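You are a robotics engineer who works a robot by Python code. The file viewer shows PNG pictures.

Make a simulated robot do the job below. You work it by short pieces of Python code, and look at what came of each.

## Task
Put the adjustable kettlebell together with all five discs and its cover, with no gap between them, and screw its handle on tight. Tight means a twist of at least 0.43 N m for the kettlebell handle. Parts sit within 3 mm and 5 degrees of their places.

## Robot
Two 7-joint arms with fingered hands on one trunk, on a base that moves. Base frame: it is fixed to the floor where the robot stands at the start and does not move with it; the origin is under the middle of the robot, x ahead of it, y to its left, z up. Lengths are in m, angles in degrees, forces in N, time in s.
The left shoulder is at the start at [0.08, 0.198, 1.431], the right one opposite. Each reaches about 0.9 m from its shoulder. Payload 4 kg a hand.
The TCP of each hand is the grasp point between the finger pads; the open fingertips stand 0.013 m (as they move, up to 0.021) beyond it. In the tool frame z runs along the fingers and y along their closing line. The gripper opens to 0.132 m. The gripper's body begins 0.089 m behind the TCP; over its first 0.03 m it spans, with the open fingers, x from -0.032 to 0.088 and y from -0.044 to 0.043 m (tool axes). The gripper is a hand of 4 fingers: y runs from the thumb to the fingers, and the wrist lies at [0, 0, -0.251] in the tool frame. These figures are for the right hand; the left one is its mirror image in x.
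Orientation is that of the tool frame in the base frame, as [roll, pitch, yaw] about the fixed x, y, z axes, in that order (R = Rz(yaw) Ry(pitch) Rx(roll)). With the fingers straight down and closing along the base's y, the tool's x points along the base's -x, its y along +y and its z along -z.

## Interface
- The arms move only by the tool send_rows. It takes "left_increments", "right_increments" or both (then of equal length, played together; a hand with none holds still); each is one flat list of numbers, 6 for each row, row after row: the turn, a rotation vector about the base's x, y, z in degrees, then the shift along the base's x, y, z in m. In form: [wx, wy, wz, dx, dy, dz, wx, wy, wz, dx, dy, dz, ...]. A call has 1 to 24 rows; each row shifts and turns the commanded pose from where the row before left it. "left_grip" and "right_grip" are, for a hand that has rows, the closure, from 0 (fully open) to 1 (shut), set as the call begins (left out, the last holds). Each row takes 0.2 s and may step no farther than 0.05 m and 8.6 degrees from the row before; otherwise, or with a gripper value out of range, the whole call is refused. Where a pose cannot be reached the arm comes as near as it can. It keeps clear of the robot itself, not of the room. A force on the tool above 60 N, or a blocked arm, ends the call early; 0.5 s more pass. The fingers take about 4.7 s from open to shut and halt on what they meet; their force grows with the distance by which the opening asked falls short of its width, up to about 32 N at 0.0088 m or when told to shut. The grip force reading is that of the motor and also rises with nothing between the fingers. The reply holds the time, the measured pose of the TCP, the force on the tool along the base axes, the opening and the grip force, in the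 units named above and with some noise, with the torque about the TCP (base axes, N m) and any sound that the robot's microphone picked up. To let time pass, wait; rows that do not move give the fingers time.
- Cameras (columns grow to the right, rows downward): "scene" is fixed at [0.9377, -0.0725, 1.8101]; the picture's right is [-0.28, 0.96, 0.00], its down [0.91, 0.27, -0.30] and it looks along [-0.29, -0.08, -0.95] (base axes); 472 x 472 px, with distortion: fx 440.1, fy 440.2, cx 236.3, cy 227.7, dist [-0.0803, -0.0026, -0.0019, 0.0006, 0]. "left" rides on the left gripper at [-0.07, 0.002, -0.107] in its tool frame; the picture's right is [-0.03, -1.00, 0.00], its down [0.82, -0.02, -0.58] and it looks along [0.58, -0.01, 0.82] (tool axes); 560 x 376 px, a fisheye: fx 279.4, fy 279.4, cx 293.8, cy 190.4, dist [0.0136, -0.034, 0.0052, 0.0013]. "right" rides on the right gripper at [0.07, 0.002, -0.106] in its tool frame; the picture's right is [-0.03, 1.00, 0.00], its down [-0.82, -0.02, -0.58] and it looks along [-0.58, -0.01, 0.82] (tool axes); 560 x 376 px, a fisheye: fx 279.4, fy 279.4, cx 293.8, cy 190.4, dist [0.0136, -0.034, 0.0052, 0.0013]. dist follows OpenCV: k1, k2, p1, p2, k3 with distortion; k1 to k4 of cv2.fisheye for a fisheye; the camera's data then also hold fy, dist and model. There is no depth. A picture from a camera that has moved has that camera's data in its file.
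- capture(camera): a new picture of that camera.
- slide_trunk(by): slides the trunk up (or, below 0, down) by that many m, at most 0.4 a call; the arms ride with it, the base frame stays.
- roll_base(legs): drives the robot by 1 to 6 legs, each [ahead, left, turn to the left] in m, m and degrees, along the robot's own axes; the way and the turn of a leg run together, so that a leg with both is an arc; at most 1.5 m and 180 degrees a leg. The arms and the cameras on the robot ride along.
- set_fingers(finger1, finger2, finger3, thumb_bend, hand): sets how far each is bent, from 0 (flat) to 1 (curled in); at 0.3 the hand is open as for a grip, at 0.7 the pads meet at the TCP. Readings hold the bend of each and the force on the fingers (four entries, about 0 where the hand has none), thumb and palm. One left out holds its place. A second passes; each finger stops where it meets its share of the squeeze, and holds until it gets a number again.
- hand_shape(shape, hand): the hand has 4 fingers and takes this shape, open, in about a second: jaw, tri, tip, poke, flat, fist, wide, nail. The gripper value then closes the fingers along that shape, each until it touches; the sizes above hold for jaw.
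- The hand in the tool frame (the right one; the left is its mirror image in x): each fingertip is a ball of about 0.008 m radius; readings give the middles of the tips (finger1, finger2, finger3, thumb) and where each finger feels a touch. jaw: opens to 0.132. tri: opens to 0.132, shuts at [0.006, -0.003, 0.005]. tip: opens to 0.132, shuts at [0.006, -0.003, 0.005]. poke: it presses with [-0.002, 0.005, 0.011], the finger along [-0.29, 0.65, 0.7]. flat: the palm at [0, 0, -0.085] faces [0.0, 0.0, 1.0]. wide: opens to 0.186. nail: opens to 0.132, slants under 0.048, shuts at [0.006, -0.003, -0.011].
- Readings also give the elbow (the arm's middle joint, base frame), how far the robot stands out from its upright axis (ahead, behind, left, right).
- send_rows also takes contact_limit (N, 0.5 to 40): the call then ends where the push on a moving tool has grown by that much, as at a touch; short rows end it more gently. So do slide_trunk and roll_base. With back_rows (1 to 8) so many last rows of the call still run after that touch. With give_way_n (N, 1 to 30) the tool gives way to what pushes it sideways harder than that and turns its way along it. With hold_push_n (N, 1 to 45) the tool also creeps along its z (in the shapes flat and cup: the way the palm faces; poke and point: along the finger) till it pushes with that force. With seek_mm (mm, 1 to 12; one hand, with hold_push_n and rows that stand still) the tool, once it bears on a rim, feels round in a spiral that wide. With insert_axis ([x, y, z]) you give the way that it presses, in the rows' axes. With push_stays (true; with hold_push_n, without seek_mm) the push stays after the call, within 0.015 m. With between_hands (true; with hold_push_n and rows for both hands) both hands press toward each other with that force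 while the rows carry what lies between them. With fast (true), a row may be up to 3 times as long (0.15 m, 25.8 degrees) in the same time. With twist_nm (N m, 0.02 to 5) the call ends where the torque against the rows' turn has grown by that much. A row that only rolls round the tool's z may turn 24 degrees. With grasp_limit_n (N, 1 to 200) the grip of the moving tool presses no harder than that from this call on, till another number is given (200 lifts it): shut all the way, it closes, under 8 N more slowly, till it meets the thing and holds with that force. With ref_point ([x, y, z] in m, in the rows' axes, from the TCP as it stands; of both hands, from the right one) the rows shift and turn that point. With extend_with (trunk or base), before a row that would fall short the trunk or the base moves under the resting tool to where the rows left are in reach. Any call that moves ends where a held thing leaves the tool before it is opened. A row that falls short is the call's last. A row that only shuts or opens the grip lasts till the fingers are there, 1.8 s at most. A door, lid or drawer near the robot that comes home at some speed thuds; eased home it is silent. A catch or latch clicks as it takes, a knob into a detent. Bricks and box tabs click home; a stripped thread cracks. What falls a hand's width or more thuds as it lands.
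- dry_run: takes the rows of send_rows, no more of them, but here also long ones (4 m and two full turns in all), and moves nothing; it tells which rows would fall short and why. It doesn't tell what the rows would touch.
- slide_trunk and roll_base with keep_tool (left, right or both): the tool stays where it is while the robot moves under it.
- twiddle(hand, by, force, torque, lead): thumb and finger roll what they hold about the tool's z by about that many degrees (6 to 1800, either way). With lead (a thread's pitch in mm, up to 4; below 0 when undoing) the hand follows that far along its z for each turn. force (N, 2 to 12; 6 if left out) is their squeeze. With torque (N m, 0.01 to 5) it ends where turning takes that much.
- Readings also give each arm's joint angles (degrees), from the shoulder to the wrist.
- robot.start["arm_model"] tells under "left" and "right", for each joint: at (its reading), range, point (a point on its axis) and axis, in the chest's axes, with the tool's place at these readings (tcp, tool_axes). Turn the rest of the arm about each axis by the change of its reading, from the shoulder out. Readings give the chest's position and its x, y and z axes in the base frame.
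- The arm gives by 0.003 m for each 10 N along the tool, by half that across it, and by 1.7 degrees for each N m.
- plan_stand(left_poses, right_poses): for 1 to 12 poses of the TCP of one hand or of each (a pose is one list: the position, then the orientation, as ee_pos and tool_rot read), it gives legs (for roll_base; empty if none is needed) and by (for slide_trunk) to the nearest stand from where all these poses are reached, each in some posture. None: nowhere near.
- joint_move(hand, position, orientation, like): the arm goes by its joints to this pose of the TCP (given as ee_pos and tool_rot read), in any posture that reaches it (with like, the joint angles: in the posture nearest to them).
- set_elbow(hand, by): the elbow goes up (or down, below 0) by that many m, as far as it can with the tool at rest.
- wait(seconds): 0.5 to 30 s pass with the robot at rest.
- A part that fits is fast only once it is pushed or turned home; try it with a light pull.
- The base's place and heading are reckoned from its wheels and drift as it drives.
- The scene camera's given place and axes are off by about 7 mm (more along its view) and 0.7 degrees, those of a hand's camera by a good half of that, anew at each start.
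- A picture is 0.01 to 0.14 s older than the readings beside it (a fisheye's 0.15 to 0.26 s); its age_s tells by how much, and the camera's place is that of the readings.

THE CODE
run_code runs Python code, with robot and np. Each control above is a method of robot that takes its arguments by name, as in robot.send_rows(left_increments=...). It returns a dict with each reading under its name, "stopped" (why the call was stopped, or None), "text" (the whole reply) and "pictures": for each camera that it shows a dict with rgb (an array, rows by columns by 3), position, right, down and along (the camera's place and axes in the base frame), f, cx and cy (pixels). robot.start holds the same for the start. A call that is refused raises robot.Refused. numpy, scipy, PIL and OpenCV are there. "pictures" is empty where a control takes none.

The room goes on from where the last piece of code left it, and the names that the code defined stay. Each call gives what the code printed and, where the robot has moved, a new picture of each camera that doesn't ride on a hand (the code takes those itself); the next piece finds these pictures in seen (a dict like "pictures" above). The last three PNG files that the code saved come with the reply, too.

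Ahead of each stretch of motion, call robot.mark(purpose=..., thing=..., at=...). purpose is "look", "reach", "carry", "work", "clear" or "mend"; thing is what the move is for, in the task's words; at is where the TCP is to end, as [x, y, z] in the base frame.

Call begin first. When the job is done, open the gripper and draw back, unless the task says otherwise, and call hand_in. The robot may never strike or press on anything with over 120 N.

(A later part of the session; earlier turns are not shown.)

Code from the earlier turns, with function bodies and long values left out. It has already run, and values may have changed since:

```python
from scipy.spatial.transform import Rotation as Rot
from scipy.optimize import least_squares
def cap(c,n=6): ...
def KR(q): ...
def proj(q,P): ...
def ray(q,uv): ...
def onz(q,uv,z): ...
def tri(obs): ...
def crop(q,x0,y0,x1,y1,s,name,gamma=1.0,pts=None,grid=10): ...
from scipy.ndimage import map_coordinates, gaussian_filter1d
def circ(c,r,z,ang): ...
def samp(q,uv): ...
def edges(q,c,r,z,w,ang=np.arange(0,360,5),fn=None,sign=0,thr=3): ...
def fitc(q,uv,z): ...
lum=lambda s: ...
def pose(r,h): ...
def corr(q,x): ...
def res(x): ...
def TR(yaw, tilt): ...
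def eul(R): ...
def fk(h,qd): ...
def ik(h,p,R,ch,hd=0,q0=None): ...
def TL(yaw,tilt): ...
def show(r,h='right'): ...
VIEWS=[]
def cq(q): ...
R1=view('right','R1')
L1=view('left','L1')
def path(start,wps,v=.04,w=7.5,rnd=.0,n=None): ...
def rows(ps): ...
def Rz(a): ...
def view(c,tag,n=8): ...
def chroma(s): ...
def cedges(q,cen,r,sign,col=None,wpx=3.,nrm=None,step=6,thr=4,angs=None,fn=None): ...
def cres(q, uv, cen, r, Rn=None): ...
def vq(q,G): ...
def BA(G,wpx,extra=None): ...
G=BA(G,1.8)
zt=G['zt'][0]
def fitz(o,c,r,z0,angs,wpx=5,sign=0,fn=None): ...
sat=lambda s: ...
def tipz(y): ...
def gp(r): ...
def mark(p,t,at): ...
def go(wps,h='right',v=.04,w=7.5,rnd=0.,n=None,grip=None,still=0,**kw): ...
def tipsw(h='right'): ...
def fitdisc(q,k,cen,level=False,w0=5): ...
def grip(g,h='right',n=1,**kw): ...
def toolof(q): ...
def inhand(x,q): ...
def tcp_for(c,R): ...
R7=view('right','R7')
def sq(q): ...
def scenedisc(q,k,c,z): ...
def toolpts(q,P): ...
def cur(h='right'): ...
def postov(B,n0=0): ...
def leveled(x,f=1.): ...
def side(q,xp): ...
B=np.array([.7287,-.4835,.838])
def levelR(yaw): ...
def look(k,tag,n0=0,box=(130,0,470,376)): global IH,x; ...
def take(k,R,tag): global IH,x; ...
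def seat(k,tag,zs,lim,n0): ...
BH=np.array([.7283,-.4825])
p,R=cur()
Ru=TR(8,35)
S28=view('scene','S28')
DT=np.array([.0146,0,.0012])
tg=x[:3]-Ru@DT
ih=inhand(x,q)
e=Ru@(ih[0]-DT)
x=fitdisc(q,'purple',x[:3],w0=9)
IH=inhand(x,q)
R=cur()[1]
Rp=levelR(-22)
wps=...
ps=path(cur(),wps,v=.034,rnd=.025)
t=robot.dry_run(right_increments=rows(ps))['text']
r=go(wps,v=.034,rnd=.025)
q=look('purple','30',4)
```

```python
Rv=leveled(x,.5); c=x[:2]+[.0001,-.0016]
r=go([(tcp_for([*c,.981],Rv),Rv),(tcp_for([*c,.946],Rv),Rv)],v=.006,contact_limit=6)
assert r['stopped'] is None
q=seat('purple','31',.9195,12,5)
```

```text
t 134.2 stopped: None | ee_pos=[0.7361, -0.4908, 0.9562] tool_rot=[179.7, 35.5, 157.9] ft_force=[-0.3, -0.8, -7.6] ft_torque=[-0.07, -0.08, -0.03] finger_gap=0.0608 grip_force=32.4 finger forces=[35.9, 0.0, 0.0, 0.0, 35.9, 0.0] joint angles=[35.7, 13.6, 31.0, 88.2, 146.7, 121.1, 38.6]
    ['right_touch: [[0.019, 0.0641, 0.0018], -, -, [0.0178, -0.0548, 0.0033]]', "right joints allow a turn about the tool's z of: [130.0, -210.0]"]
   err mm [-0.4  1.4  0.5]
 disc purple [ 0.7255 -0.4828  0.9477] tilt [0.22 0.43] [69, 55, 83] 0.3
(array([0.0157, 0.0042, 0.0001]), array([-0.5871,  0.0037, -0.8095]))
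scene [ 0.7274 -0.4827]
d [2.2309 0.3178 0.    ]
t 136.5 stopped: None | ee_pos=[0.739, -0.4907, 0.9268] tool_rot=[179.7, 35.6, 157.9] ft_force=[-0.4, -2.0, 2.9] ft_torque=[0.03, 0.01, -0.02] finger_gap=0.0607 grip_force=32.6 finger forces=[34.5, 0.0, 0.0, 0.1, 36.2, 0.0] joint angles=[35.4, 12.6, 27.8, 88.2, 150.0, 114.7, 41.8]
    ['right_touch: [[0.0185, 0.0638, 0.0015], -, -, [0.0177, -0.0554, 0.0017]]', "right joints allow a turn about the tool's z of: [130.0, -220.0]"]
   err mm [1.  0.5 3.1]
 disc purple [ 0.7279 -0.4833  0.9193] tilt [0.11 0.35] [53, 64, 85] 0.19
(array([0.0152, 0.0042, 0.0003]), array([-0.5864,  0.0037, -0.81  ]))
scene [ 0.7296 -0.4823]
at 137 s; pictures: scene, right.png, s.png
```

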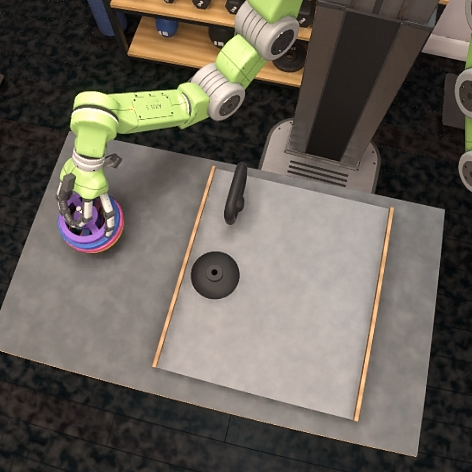

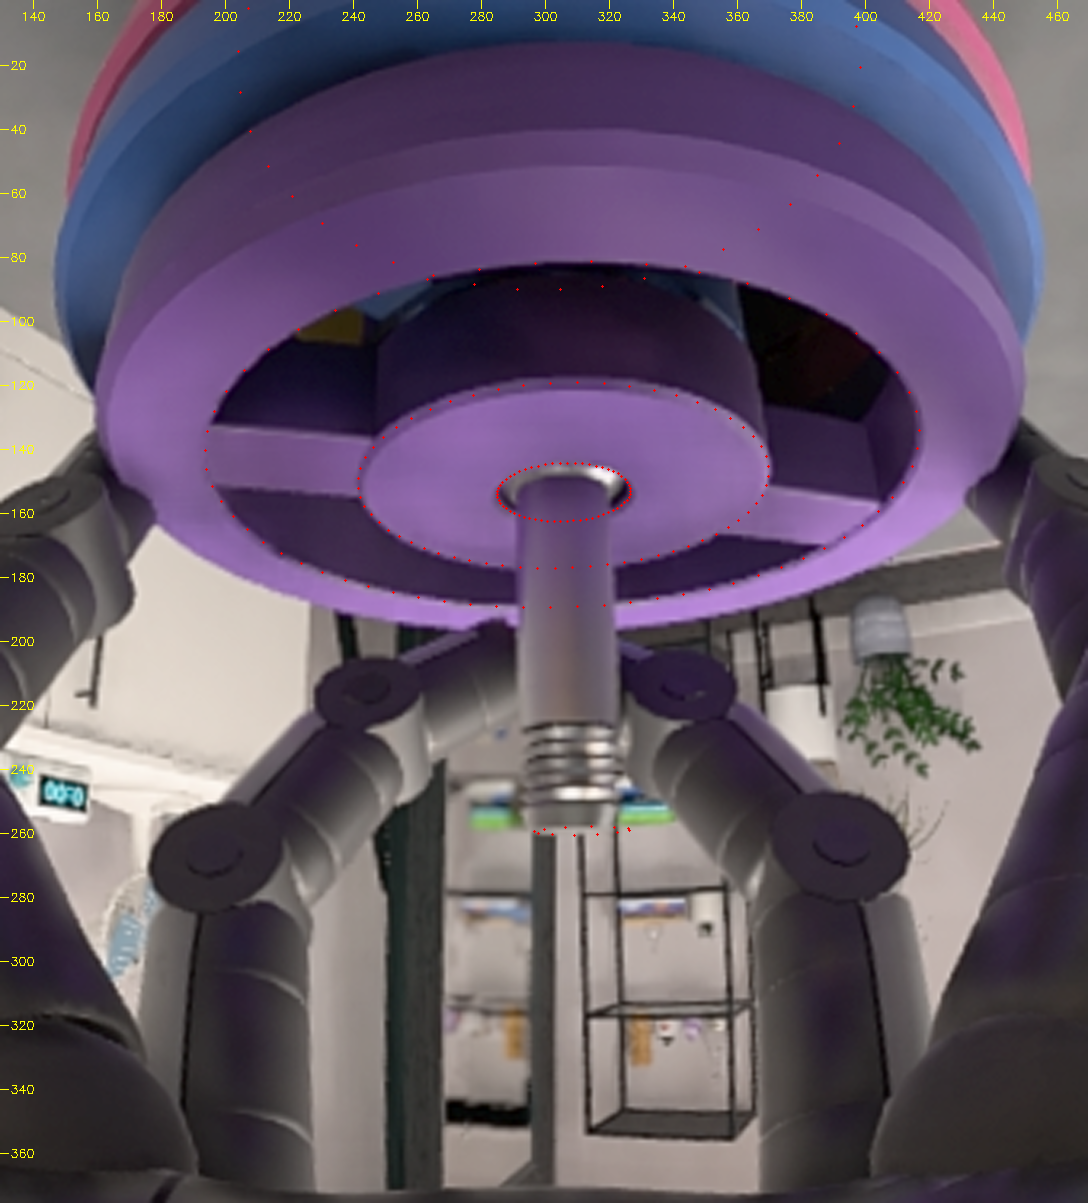

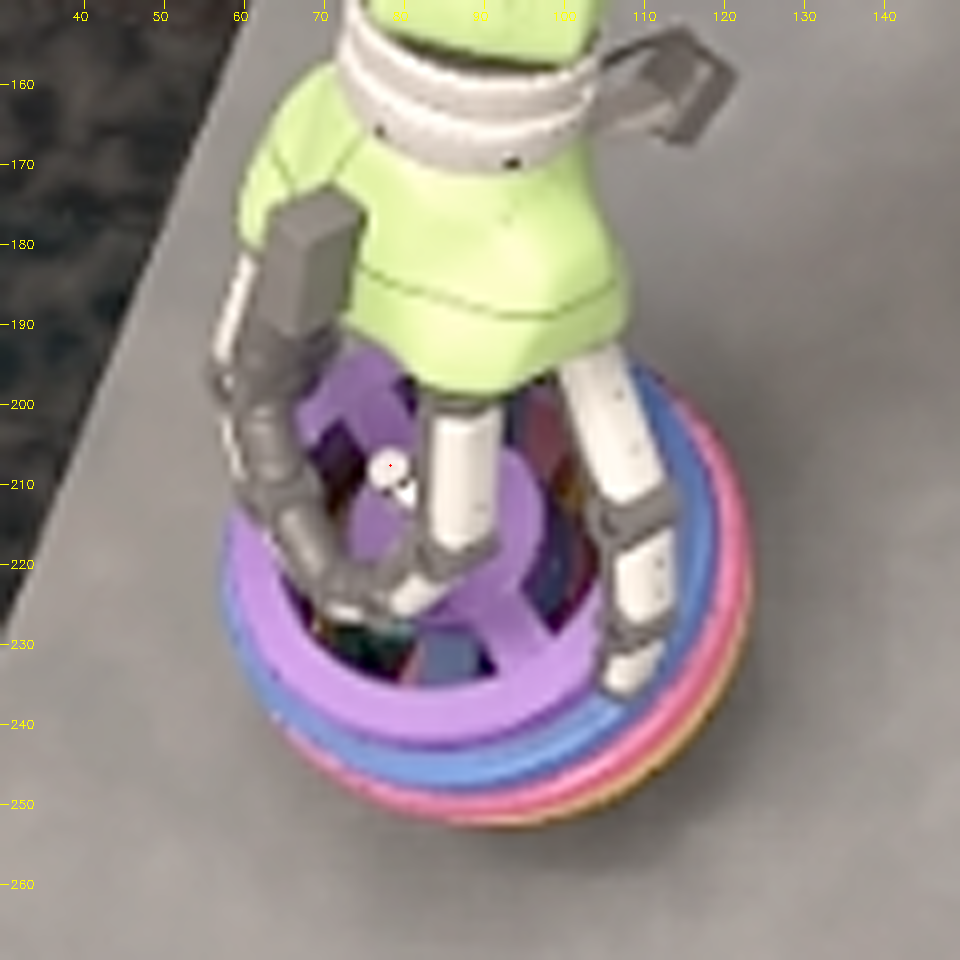

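```python
mark('clear','purple disc',cur()[0]+[0,0,.08])
r=grip(0)
VW={v['tag']:v for v in VIEWS}
S32=view('scene','S32')
def fitring(os_,c,r,sign=1,w=2.5,angs=None,fix=(),thr=2):
    x0=np.r_[c,r]; fr=[i for i in range(4) if i not in fix]
    for ww in(w,1.8):
        L=[(o,cedges(o,x0[:3],x0[3],sign,None,ww,thr=thr,angs=None if angs is None else angs(o))) for o in os_]; L=[(o,e) for o,e in L if len(e)>3]
        def f(y):
            x=x0.copy(); x[fr]=y; return np.concatenate([cres(o,e,x[:3],x[3]) for o,e in L])
        s=least_squares(f,x0[fr],loss='cauchy',f_scale=.3,x_scale=.001); x0[fr]=s.x
    print(x0,[len(e) for o,e in L],np.median(abs(s.fun)).round(2)); return x0
os_=[sq(S32),vq(R1,G),cq(R7),vq(L1,G)]
hole=fitring(os_,[.759,-.187,.858],.0065)
near=lambda o:np.degrees(np.arctan2(o['position'][1]-hole[1],o['position'][0]-hole[0]))+np.arange(-70,71,7)
boss=fitring(os_[1:],hole[:3],.018,-1,angs=near,fix=(0,1,2))
bb=fitring(os_[1:],[*hole[:2],.845],boss[3]+.0005,1,angs=near,fix=(0,1,3))
rim=fitring(os_,[*hole[:2],.830],.054)
A=np.arange(0,360,8)
ov=np.concatenate([circ(a,a[3],a[2],A) for a in(hole,boss,bb,rim)])
crop(R7,450,0,560,90,10,'s.png',.6,pts=proj(cq(R7),ov))
crop(R1,290,50,400,260,6,'right.png',.6,pts=proj(vq(R1,G),ov))
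```

```text
t 140.4 stopped: None | ee_pos=[0.7388, -0.4909, 0.9268] tool_rot=[179.7, 35.5, 157.8] ft_force=[-0.3, -0.1, -0.2] ft_torque=[-0.02, 0.03, -0.01] finger_gap=0.1308 grip_force=0.2 finger forces=[0.0, 0.1, 0.0, 0.0, 0.0, 0.0] joint angles=[35.5, 12.7, 27.9, 88.0, 149.9, 115.1, 41.5]
    ['left_mean force: [-0.05, -0.07, -0.05]', 'right_mean force: [0.18, -0.3, -0.88]', "right joints allow a turn about the tool's z of: [130.0, -210.0]"]
[[0.0183, 0.0743, 0.0051], [-0.0184, 0.0733, 0.0053], [-0.0181, -0.0737, 0.0054], [0.0178, -0.0743, 0.0046]] [0.3, 0.3, 0.3, 0.29]
[ 0.7591 -0.1867  0.8578  0.0061] [60, 60, 60, 60] 0.27
[ 0.7591 -0.1867  0.8578  0.019 ] [21, 21, 21] 0.34
[ 0.7591 -0.1867  0.8472  0.0195] [21, 21, 21] 0.2
[ 0.7592 -0.1864  0.8301  0.0548] [60, 54, 44, 44] 0.17
at 140 s; pictures: scene, s.png, right.png
```

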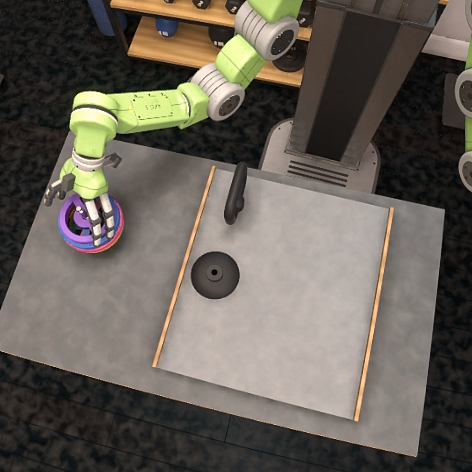

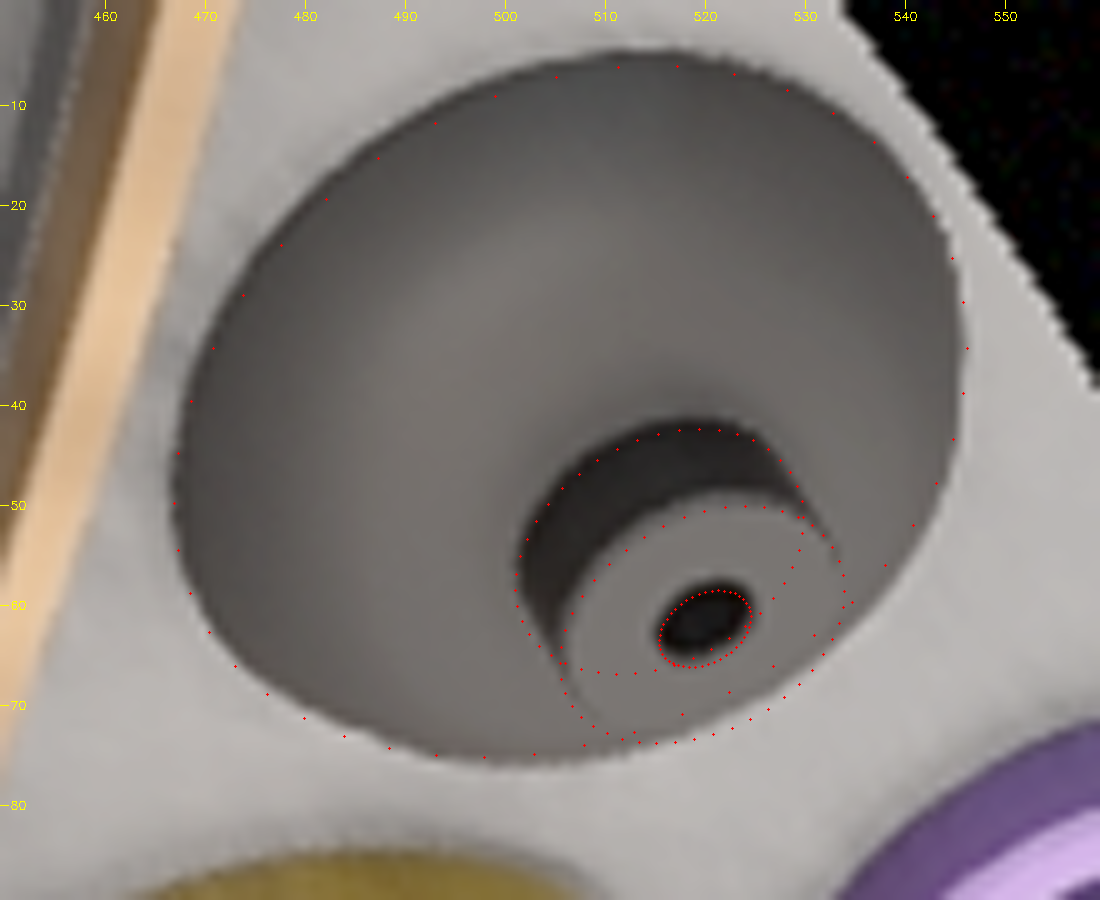

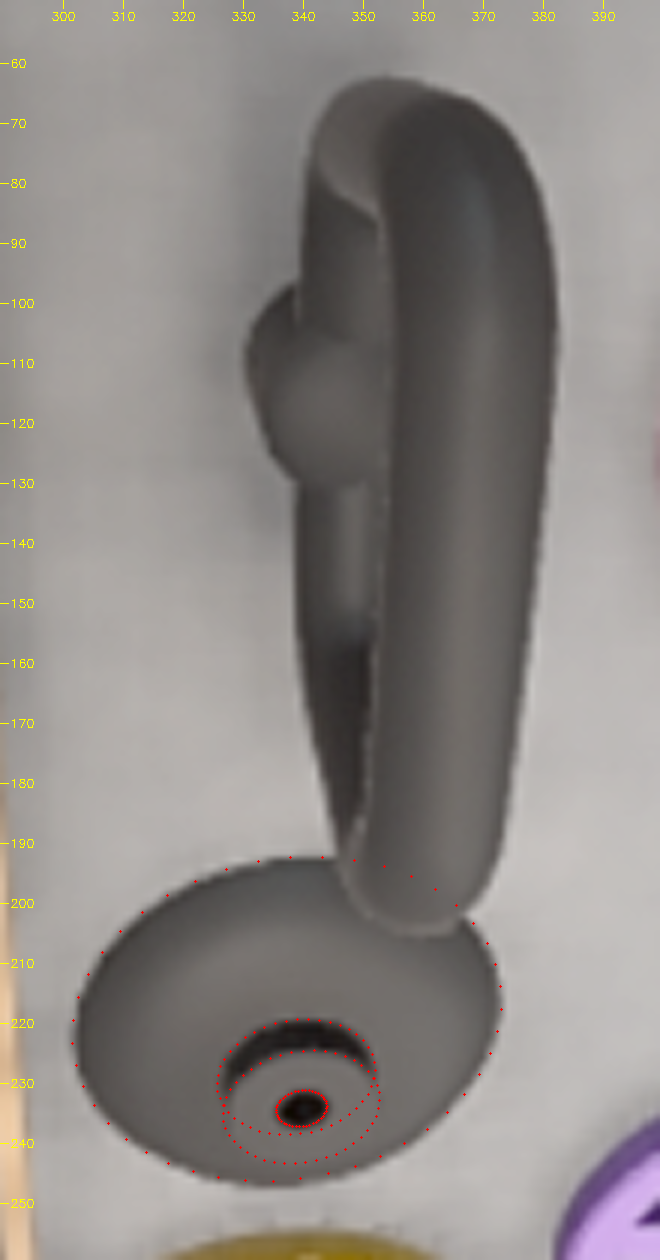

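```python
RN=lambda x:Rot.from_rotvec(np.radians([x[3],x[4],0])).as_matrix()
CVR=[(.0064,0,1,None),(.0188,-.0005,-1,60),(.019,-.0108,1,60),(.0548,-.0285,1,100)]
def fitcover(q,cen,level=False,w0=5,rings=CVR):
    o=cq(q); x=np.r_[cen,0,0]; a0=np.degrees(np.arctan2(*(o['position']-cen)[1::-1]))
    for w in(w0,3,2):
        L=[(r,dz,cedges(o,x[:3]+RN(x)[:,2]*dz,r,sg if r<.05 else 0,None,w,RN(x),thr=1.5,angs=np.arange(0,360,6) if sp is None else a0+np.arange(-sp,sp+1,3))) for r,dz,sg,sp in rings]
        L=[a for a in L if len(a[2])>3]
        f=lambda x:np.concatenate([cres(o,e,x[:3]+RN(x)[:,2]*dz,r,RN(x)) for r,dz,e in L]+[x[3:]*(30 if level else .01)])
        s=least_squares(f,x,loss='cauchy',f_scale=.6,x_scale=[.001]*3+[1,1]); x=s.x
    print(' cover',x[:3],'tilt',x[3:].round(2),[(len(e),np.median(cres(o,e,x[:3]+RN(x)[:,2]*dz,r,RN(x))).round(2)) for r,dz,e in L],np.median(abs(s.fun)).round(2))
    q['ov']=proj(o,np.concatenate([x[:3]+circ([0,0],r,dz,np.arange(0,360,6))@RN(x).T for r,dz,e in L])); q['L']=L
    return x
p,R=cur()
Rc_=TR(-50,15); DC=np.array([.017,0,.0006])
tg=hole[:3]-Rc_@DC
for P in([.088,0,-.089],[.088,-.02,-.089],[.035,-.044,-.089],[.03,-.065,-.04]): print(tg+Rc_@np.array(P))
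w1=[(p+[.001,.003,.035],R)]
wps=[(np.r_[p[:2]+[.002,.01],1.005],TR(-25,32)),([.775,-.36,1.0],TR(-38,22)),(tg+[.004,-.008,.085],Rc_),(tg+[0,0,.028],Rc_)]
ps=path(cur(),w1,n=2)+path(w1[-1],wps,v=.04,rnd=.025)[1:]; t=robot.dry_run(right_increments=rows(ps+[(tg,Rc_),(np.r_[BH,1.02],TR(-22,15))]))['text'];print(t)
assert t.startswith('every row')
r=go(w1,n=2)
mark('reach','cover',tg)
r=go(wps,v=.04,rnd=.025,grip=.6);print(r['right_fingertips'])
q=view('right','R33'); x=fitcover(q,hole[:3]); x=fitcover(q,hole[:3],level=True)
crop(q,0,0,560,376,2.5,'right.png',.6,pts=q['ov'],grid=20)
S33=view('scene','S33');print(scenedisc(S33,'purple',B,.919))
crop(S33,30,150,150,270,8,'s.png',.7)
```

```text
[ 0.7001 -0.1164  0.926 ]
[ 0.6848 -0.1293  0.926 ]
[ 0.6993 -0.1839  0.9397]
[ 0.6945 -0.2108  0.8936]
every row is in reach
right fingertips at the last pose, as now bent (base frame): [[0.742, -0.408, 1.007], [0.774, -0.421, 1.016], [0.719, -0.558, 1.016], [0.686, -0.545, 1.007]]
t 141.3 stopped: None | ee_pos=[0.7418, -0.4881, 0.9562] tool_rot=[179.7, 35.5, 157.8] ft_force=[0.7, -0.3, -0.7] ft_torque=[0.01, 0.01, -0.02] finger_gap=0.1308 grip_force=0.0 finger forces=[0.0, 0.0, 0.0, 0.0, 0.1, 0.1] joint angles=[35.1, 14.4, 30.8, 87.3, 146.5, 120.8, 39.2]
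    ["right joints allow a turn about the tool's z of: [130.0, -210.0]"]
   err mm [ 2.  -0.2 -5.6]
t 144.8 stopped: None | ee_pos=[0.769, -0.1989, 0.8928] tool_rot=[179.9, 15.1, 129.9] ft_force=[-0.1, -0.5, 0.7] ft_torque=[-0.02, 0.0, 0.02] finger_gap=0.0521 grip_force=0.1 finger forces=[0.0, 0.0, 0.0, 0.0, 0.0, 0.0] joint angles=[-4.1, 12.8, 43.5, 64.0, 110.2, 143.7, 82.0]
    ["right joints allow a turn about the tool's z of: [100.0, -280.0]"]
   err mm [-0.6  0.3  2. ]
[[0.0179, 0.0338, 0.0047], [-0.018, 0.0342, 0.0053], [-0.018, -0.0339, 0.0055], [0.0176, -0.0333, 0.0052]]
 cover [ 0.7573 -0.1873  0.8598] tilt [-0.89 -0.76] [(60, np.float64(-0.43)), (30, np.float64(0.23)), (37, np.float64(-0.13)), (48, np.float64(-0.0))] 0.24
 cover [ 0.7575 -0.1875  0.8592] tilt [-0. -0.] [(60, np.float64(-0.51)), (29, np.float64(0.0)), (37, np.float64(-0.07)), (47, np.float64(0.08))] 0.28
[ 0.7292 -0.4821]
at 145 s; pictures: scene, right.png, s.png
```

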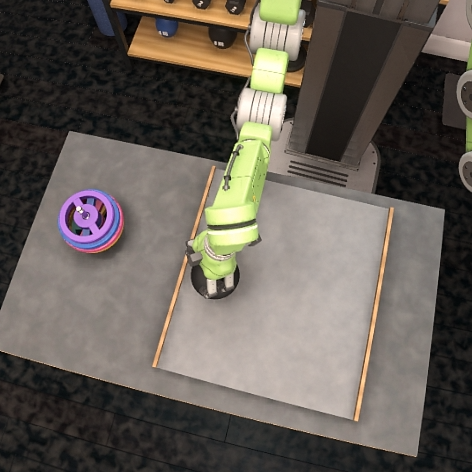

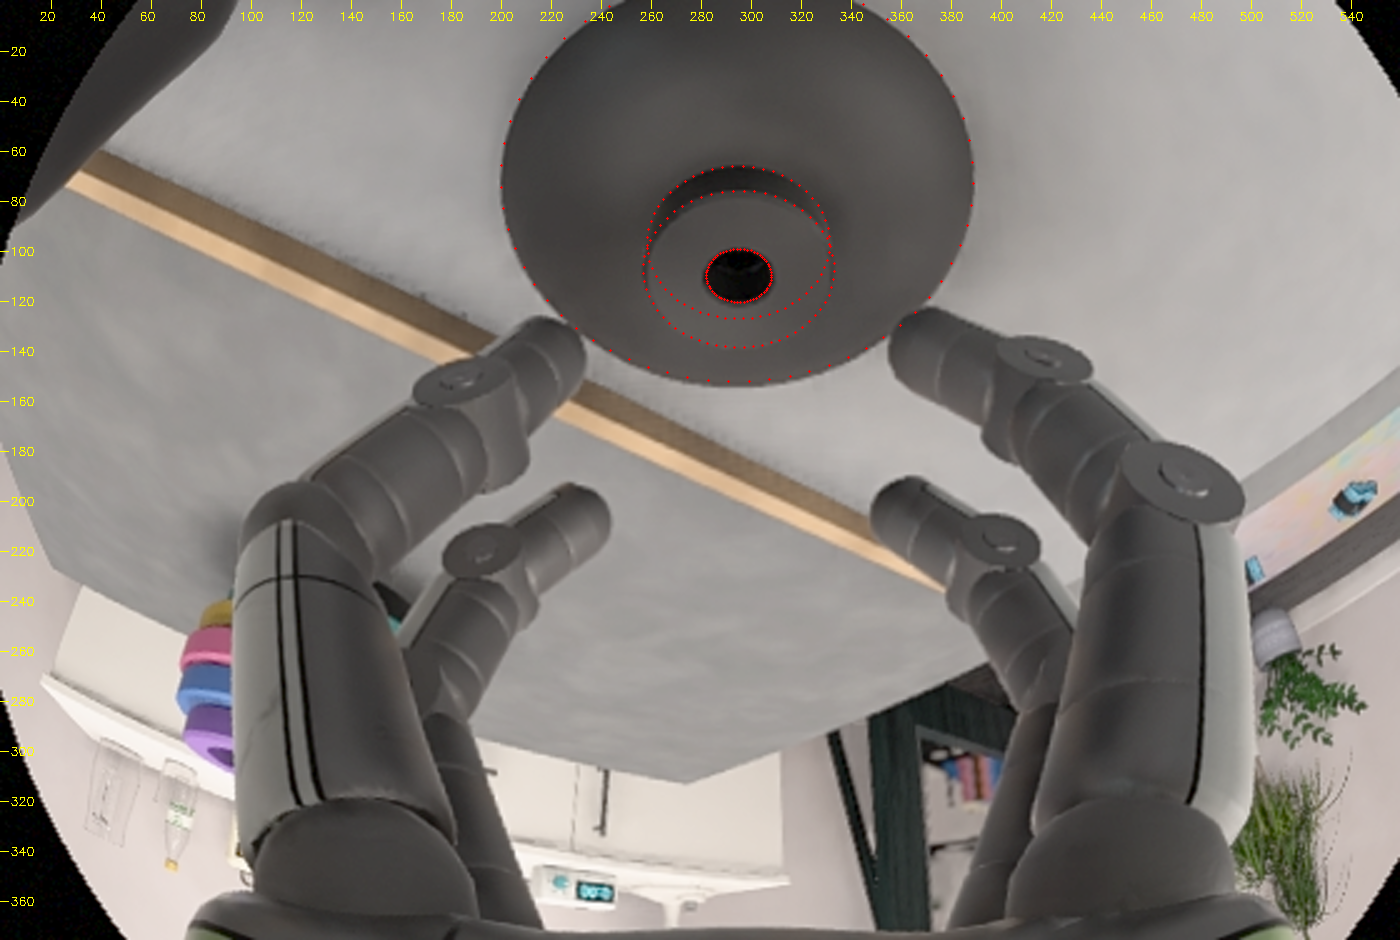

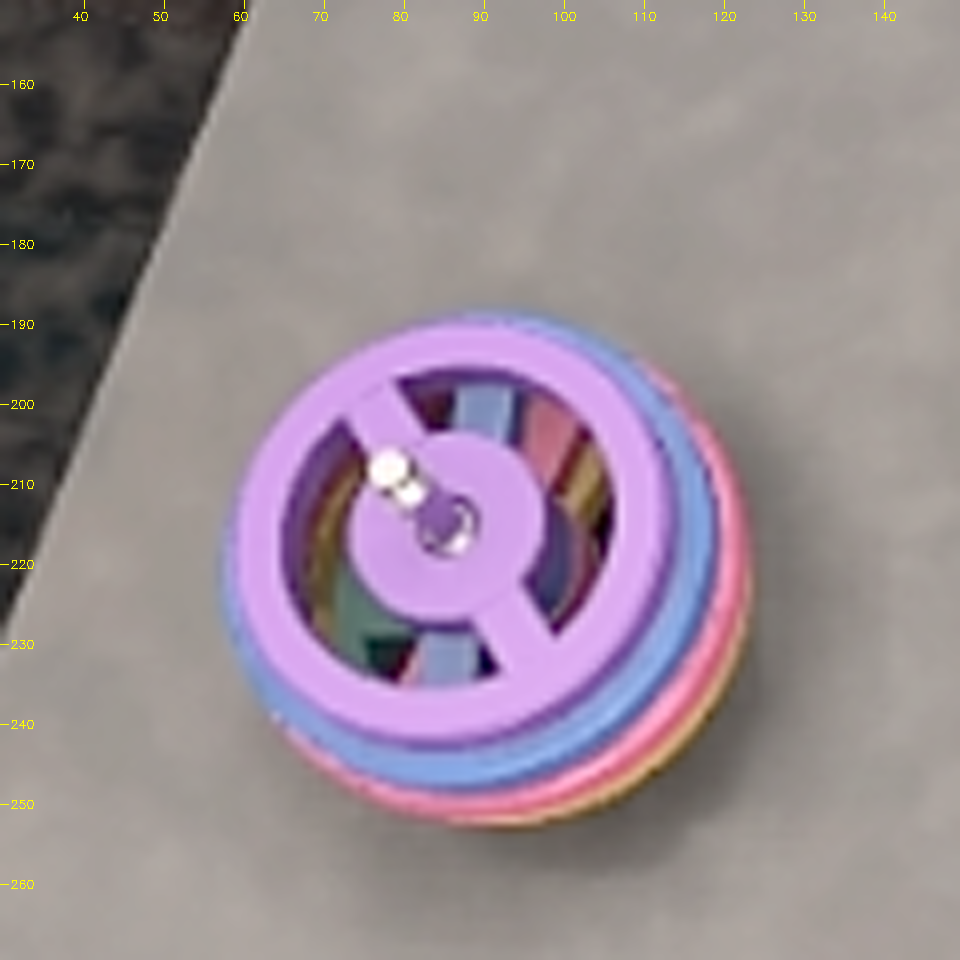

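```python
tg=x[:3]-Rc_@DC
r=go([(tg,Rc_)],v=.008,contact_limit=5)
q=view('right','Ra34',6); x=fitcover(q,x[:3],level=True); ih=inhand(x,q); e=Rc_@(ih[0]-DC); print('offset',e*1000,ih)
crop(q,130,0,470,260,3.5,'s.png',.6,pts=q['ov'],grid=20)
assert abs(e[2])<.0013 and abs(ih[0][0]-.017)<.002
r=grip(1,n=2)
q=view('right','R34'); x=fitcover(q,x[:3],w0=6); IH=inhand(x,q);print(IH)
crop(q,130,0,470,260,3.5,'right.png',.6,pts=q['ov'],grid=20)
```

```text
t 146.4 stopped: None | ee_pos=[0.7684, -0.1988, 0.8648] tool_rot=[179.8, 15.1, 129.9] ft_force=[-0.4, 0.3, 2.3] ft_torque=[0.1, -0.02, -0.01] finger_gap=0.0521 grip_force=0.2 finger forces=[2.3, 0.1, 0.0, 0.0, 0.1, 0.0] joint angles=[-4.2, 13.0, 38.3, 66.2, 114.5, 138.2, 86.8]
    ['right_touch: [[0.0231, 0.0336, 0.0144], -, -, -]', "right joints allow a turn about the tool's z of: [90.0, -280.0]"]
   err mm [0.4 1.2 0.7]
 cover [ 0.7594 -0.186   0.855 ] tilt [-0.   -0.01] [(57, np.float64(-0.26)), (33, np.float64(0.02)), (40, np.float64(-0.25)), (57, np.float64(0.09))] 0.28
offset [ 0.2711  0.1212 -5.6982] (array([0.0184, 0.0003, 0.0061]), array([-0.2584,  0.0019, -0.966 ]))
Traceback (most recent call last):
  File "code48", line 6, in <module>
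    assert abs(e[2])<.0013 and abs(ih[0][0]-.017)<.002
           ^^^^^^^^^^^^^^^^^^^^^^^^^^^^^^^^^^^^^^^^^^^
AssertionError
at 146 s; pictures: scene, s.png
```

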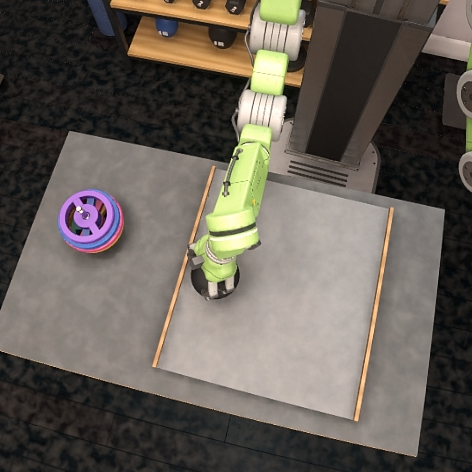

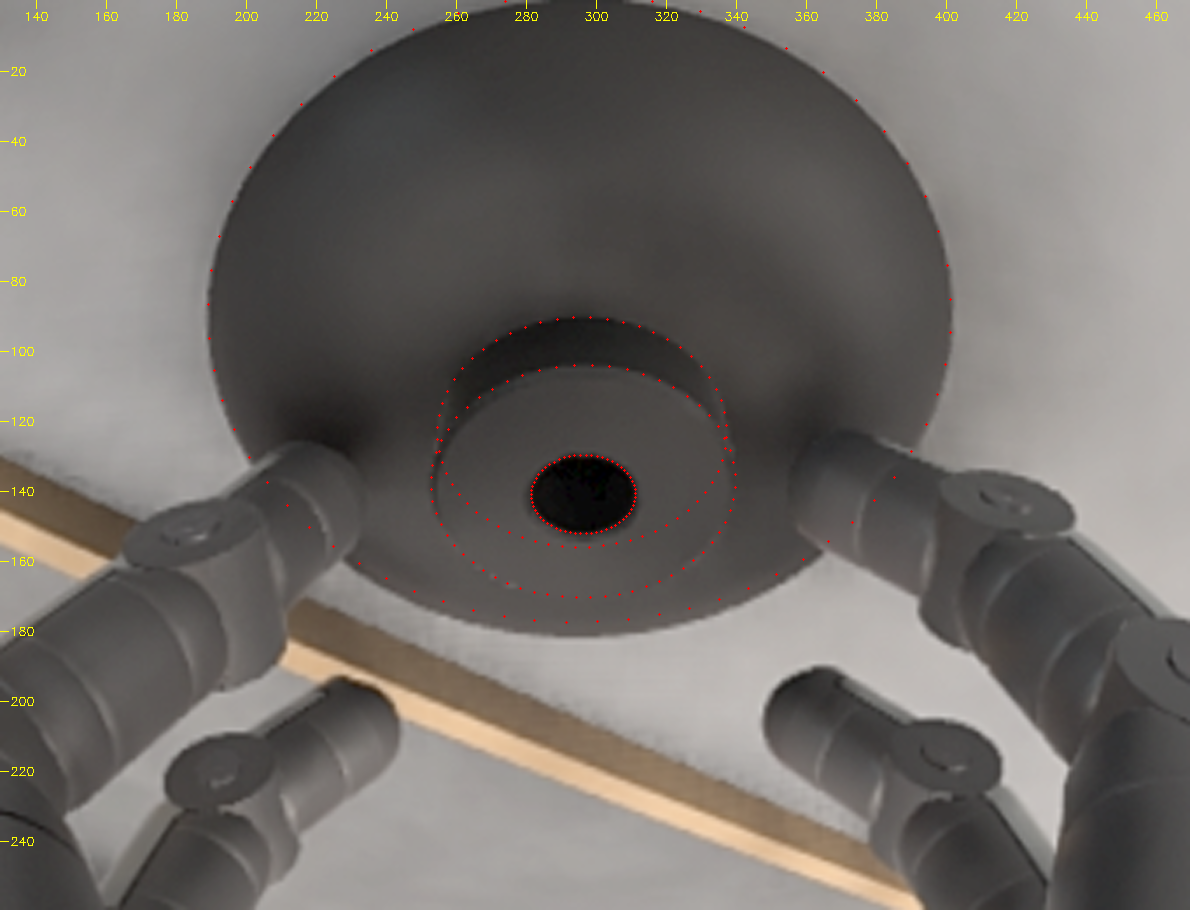

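```python
VW={v['tag']:v for v in VIEWS}
def domesil(o,x,a,b,dz,n=240):
    # outline of a half ellipsoid (radius a, height b) whose base lies dz under the knob top
    Rn=RN(x); c=x[:3]-Rn[:,2]*dz; S=np.array([a,a,b]); e=((o['position']-c)@Rn)/S; d=np.linalg.norm(e); u=e/d
    v1=np.cross([0,0,1],u); v1/=np.linalg.norm(v1); v2=np.cross(u,v1); t=np.linspace(0,2*np.pi,n,endpoint=False)
    P=u/d+np.sqrt(1-1/d**2)*(np.cos(t)[:,None]*v1+np.sin(t)[:,None]*v2)
    m=P[:,2]<0; P[m,2]=0; P[m]/=np.linalg.norm(P[m],axis=1)[:,None]
    return proj(o,c+(P*S)@Rn.T)
def polyedges(q,U,wpx,thr=2,sign=0,closed=True):
    t=np.roll(U,-1,0)-np.roll(U,1,0); n=np.c_[t[:,1],-t[:,0]]; n/=np.linalg.norm(n,axis=1)[:,None]; n*=np.sign(((U-U.mean(0))*n).sum(1))[:,None]
    ts=np.arange(-wpx-2,wpx+2.01,.1); H,W=q['rgb'].shape[:2]; out=[]
    for a,b in zip(U,n):
        uv=a+ts[:,None]*b
        if uv.min()<0 or uv[:,0].max()>W-1 or uv[:,1].max()>H-1: continue
        g=gaussian_filter1d(samp(q,uv).mean(1),6,order=1,mode='nearest')*10; g=abs(g) if sign==0 else g*sign
        i=20+np.argmax(g[20:-20])
        if 20<i<len(g)-21 and g[i]>thr: out.append(uv[i])
    return np.array(out).reshape(-1,2)
def polyres(U,e):
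    i=np.argmin(((e[:,None]-U[None])**2).sum(2),1); t=np.roll(U,-1,0)-np.roll(U,1,0); t=t[i]/np.linalg.norm(t[i],axis=1)[:,None]; d=e-U[i]
    return d[:,0]*t[:,1]-d[:,1]*t[:,0]
CP=np.array([.055,.020,.030,.0063,.0188,.019,.0108])
def covobs(o,x,cp,w):
    a0=np.degrees(np.arctan2(*(o['position']-x[:3])[1::-1])); n=RN(x)[:,2]; an=a0+np.arange(-60,61,4)
    return [polyedges(o,domesil(o,x,*cp[:3],n=120),w,thr=4,sign=1),cedges(o,x[:3],cp[3],1,None,w,RN(x),thr=3,step=12),
      cedges(o,x[:3]-n*.0005,cp[4],-1,None,w,RN(x),thr=1.5,angs=an),cedges(o,x[:3]-n*cp[6],cp[5],1,None,w,RN(x),thr=1.5,angs=an)]
def covres(o,x,cp,E):
    n=RN(x)[:,2]; r=[]
    if len(E[0]): r.append(polyres(domesil(o,x,*cp[:3],n=480),E[0]))
    for e,c,rr in zip(E[1:],(x[:3],x[:3]-n*.0005,x[:3]-n*cp[6]),cp[3:6]):
        if len(e)>2: r.append(cres(o,e,c,rr,RN(x)))
    return np.concatenate(r)
os_=[sq(S32),vq(R1,G),cq(R7),vq(L1,G),cq(VW['R33']),cq(VW['Ra34'])]
X=np.tile(np.r_[hole[:3],0,0],(6,1))
for w in(5,2.5,2):
    E=[covobs(o,x_,CP,w if i>3 else 2) for i,(o,x_) in enumerate(zip(os_,X))]; E[0][2]=E[0][3]=np.zeros((0,2))
    def f(y):
        cp=y[:7];c=y[7:10];dd=y[10:].reshape(6,3)
        r=np.concatenate([covres(o,np.r_[c+d,0,0],cp,e) for o,d,e in zip(os_,dd,E)])
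        return np.r_[np.sign(r)*np.sqrt(np.log1p((r/.5)**2))*.6,(dd/np.array([.0003,.0005,.001,.0005,.0015,.0015])[:,None]).ravel()]
    s=least_squares(f,np.r_[CP,hole[:3],(X[:,:3]-hole[:3]).ravel()],x_scale=.001,diff_step=None,max_nfev=25)
    CP=s.x[:7];X[:,:3]=s.x[7:10]+s.x[10:].reshape(6,3)
print(CP,X,[np.median(abs(covres(o,x_,CP,e))).round(2) for o,x_,e in zip(os_,X,E)])
print(inhand(X[4],VW['R33']),inhand(X[5],VW['Ra34']),toolof(VW['R33'])[0],toolof(VW['Ra34'])[0])
def covov(o,x,cp):
    A=np.arange(0,360,8); return np.r_[domesil(o,x,*cp[:3],n=120),proj(o,x[:3]+np.r_[circ([0,0],cp[3],0,A),circ([0,0],cp[4],-.0005,A),circ([0,0],cp[5],-cp[6],A)]@RN(x).T)]
crop(VW['Ra34'],170,0,420,200,5,'s.png',.5,pts=covov(os_[5],X[5],CP),grid=20)
crop(VW['R33'],170,0,420,200,5,'right.png',.5,pts=covov(os_[4],X[4],CP),grid=20)
```

```text
[0.0545 0.0193 0.0287 0.0065 0.0188 0.0187 0.0116] [[ 0.759  -0.1866  0.8578  0.      0.    ]
 [ 0.7594 -0.1863  0.8578  0.      0.    ]
 [ 0.7579 -0.1872  0.8576  0.      0.    ]
 [ 0.7594 -0.1869  0.8576  0.      0.    ]
 [ 0.7576 -0.1876  0.859   0.      0.    ]
 [ 0.7594 -0.186   0.8552  0.      0.    ]] [np.float64(0.1), np.float64(0.1), np.float64(0.11), np.float64(0.19), np.float64(0.2), np.float64(0.2)]
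(array([0.0249, 0.    , 0.0284]), array([-0.2605,  0.001 , -0.9655])) (array([0.0184, 0.0003, 0.0059]), array([-0.2585,  0.0019, -0.966 ])) [ 0.7682 -0.2003  0.8929] [ 0.7696 -0.1987  0.8657]
at 146 s; pictures: s.png, right.png
```

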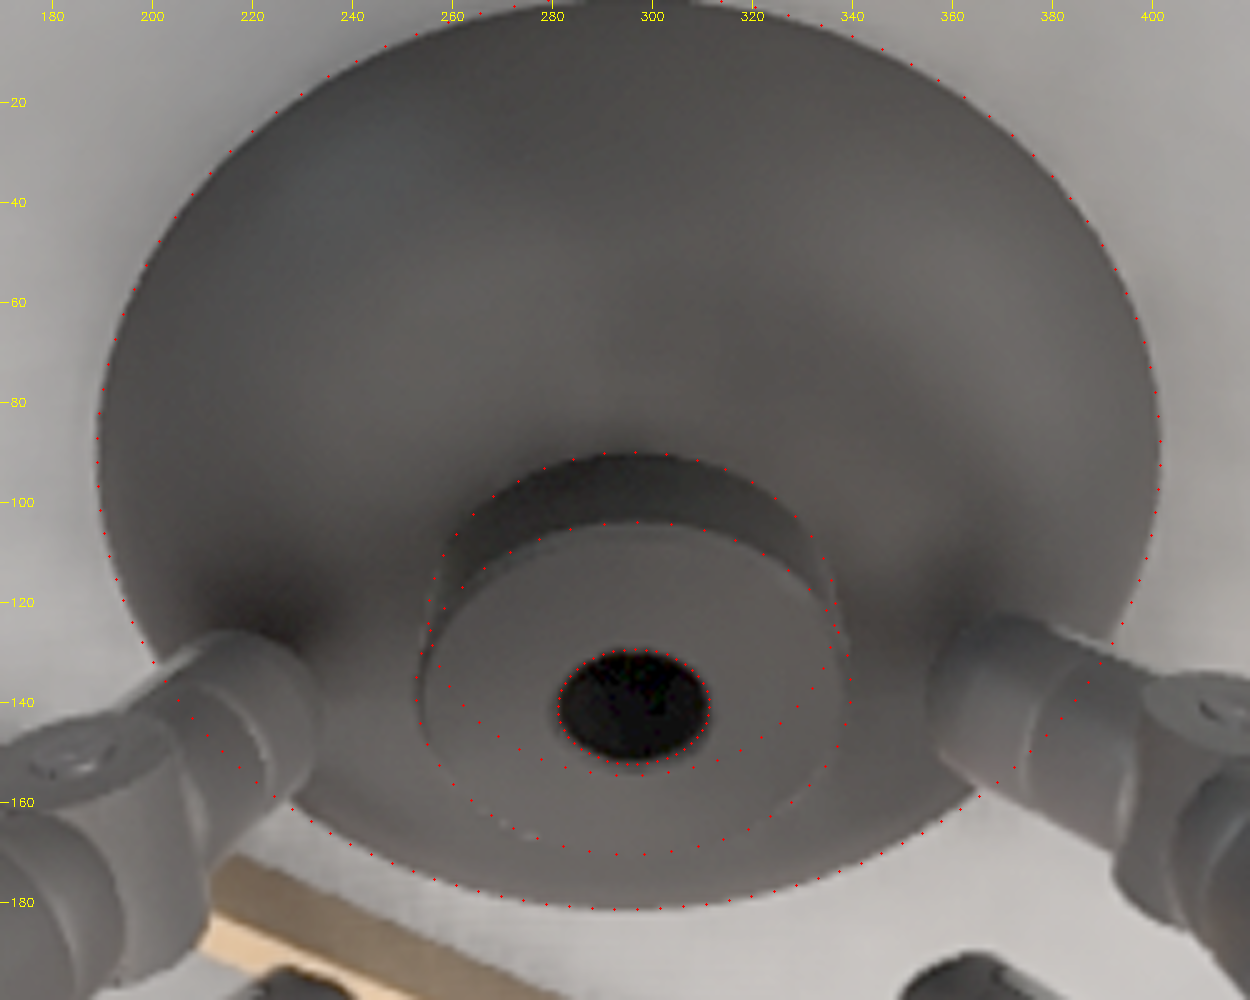

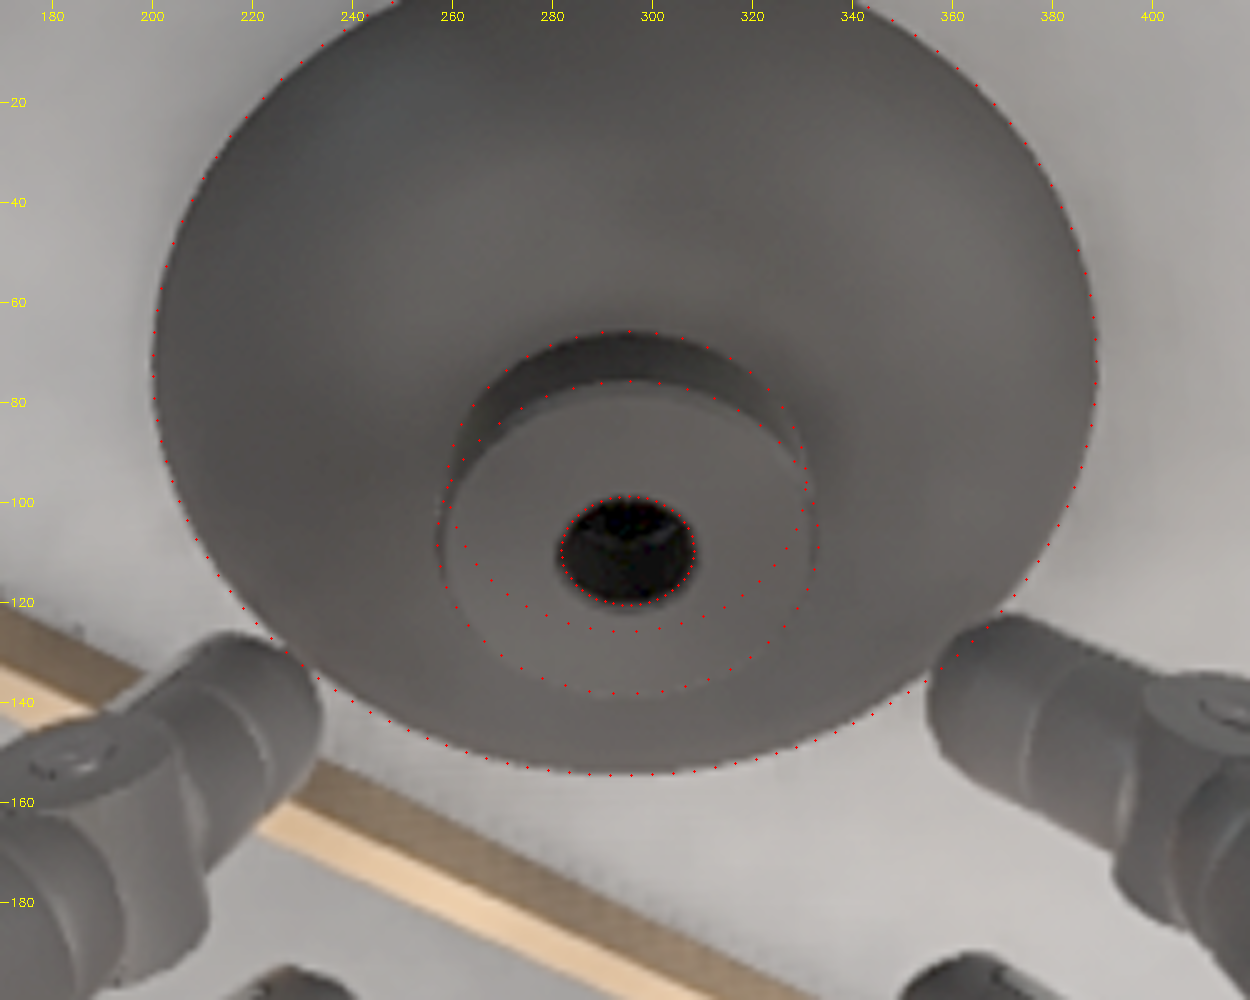

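```python
def fitcover(q,cen,level=False,w0=5):
    o=cq(q); x=np.r_[cen,0,0]
    for w in(w0,3,2):
        E=covobs(o,x,CP,w)
        s=least_squares(lambda x:np.r_[covres(o,x,CP,E),x[3:]*(30 if level else .01)],x,loss='cauchy',f_scale=.6,x_scale=[.001]*3+[1,1]); x=s.x
    print(' cover',x[:3],'tilt',x[3:].round(2),[len(e) for e in E],np.median(abs(s.fun)).round(2)); q['ov']=covov(o,x,CP); return x
q=view('right','Rb34'); x=fitcover(q,X[5,:3]); print(inhand(x,q))
r=show(robot.send_rows(right_increments=[0,0,0,0,0,-.0006]*2+[0.]*6*6,right_grip=1.0));print(r['right_fingertips'])
q=view('right','R34'); x=fitcover(q,x[:3],w0=6); IH=inhand(x,q);print(IH)
crop(q,130,0,470,260,3.5,'right.png',.6,pts=q['ov'],grid=20)
```

```text
cover [ 0.7594 -0.186   0.8552] tilt [-0.03 -0.1 ] [94, 28, 25, 29] 0.21
(array([0.0184, 0.0003, 0.006 ]), array([-0.257 ,  0.0009, -0.9664]))
t 150.7 stopped: None | ee_pos=[0.7686, -0.1988, 0.8646] tool_rot=[179.8, 14.8, 130.0] ft_force=[-0.5, -0.6, 4.5] ft_torque=[0.21, -0.09, 0.07] finger_gap=0.0196 grip_force=31.8 finger forces=[34.7, 0.0, 0.1, 0.1, 30.6, 0.0] joint angles=[-4.1, 13.3, 38.2, 65.9, 114.8, 138.3, 86.6]
    ['left_mean force: [-0.14, 0.11, -0.19]', 'right_mean force: [-0.14, 0.0, 4.62]', 'right_touch: [[0.0191, 0.02, 0.0061], -, -, [0.0194, -0.0176, 0.0037]]', "right joints allow a turn about the tool's z of: [90.0, -280.0]"]
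[[0.0171, 0.023, 0.0042], [-0.0182, 0.0038, 0.005], [-0.0171, -0.0048, 0.0058], [0.0182, -0.0232, 0.0043]]
 cover [ 0.7577 -0.1857  0.859 ] tilt [-0.11 -0.08] [93, 30, 26, 25] 0.2
(array([0.0182, 0.    , 0.0023]), array([-0.2525,  0.0018, -0.9676]))
at 151 s; pictures: scene, right.png
```

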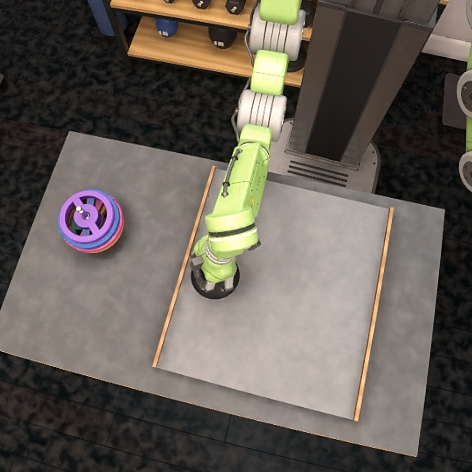

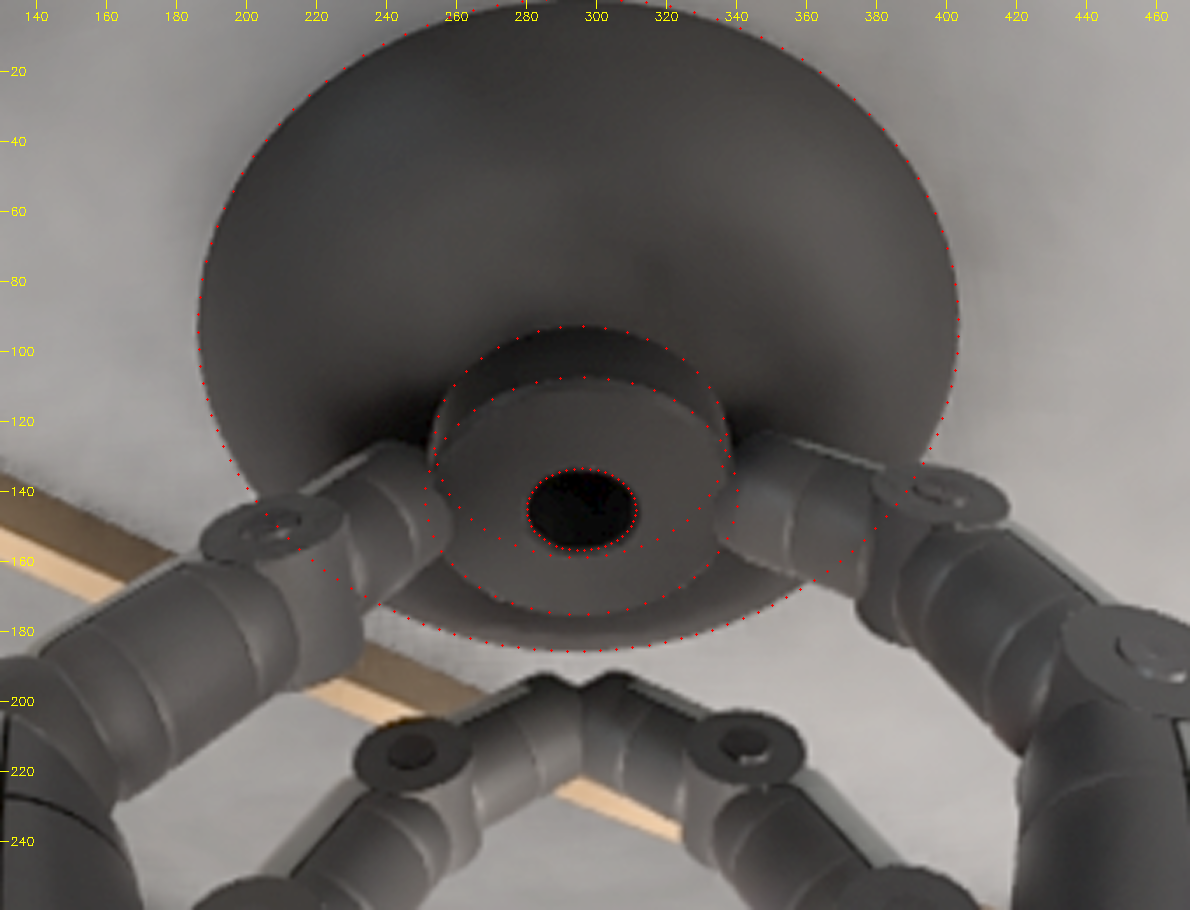

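```python
mark('carry','cover',[.743,-.489,.955])
p,R=cur(); r=go([(p+[0,0,.018],R)],v=.009); print(r['right_fingertips'])
q=view('right','R35'); p,R=cur(); x=fitcover(q,p+R@IH[0],w0=6); IH=inhand(x,q);print(IH)
crop(q,130,0,470,260,3.5,'right.png',.6,pts=q['ov'],grid=20)
```

```text
t 151.9 stopped: None | ee_pos=[0.7673, -0.1992, 0.8805] tool_rot=[-179.5, 15.0, 130.0] ft_force=[0.5, -0.4, -9.4] ft_torque=[-0.13, -0.09, -0.03] finger_gap=0.0196 grip_force=32.5 finger forces=[28.4, 0.0, 0.0, 0.0, 28.3, 0.0] joint angles=[-4.3, 12.9, 41.4, 64.9, 111.3, 142.0, 83.5]
    ['right_touch: [[0.0184, 0.0188, 0.0037], -, -, [0.019, -0.0179, 0.0038]]', "right joints allow a turn about the tool's z of: [100.0, -280.0]"]
   err mm [-1.3 -0.5 -3.3]
[[0.0171, 0.023, 0.0042], [-0.0182, 0.0038, 0.005], [-0.0171, -0.0048, 0.0058], [0.0182, -0.0232, 0.0043]]
 cover [ 0.7566 -0.1883  0.8734] tilt [-0.61  0.7 ] [87, 30, 25, 26] 0.21
(array([0.0184, 0.0002, 0.0029]), array([-0.2589,  0.0089, -0.9658]))
at 152 s; pictures: scene, right.png
```

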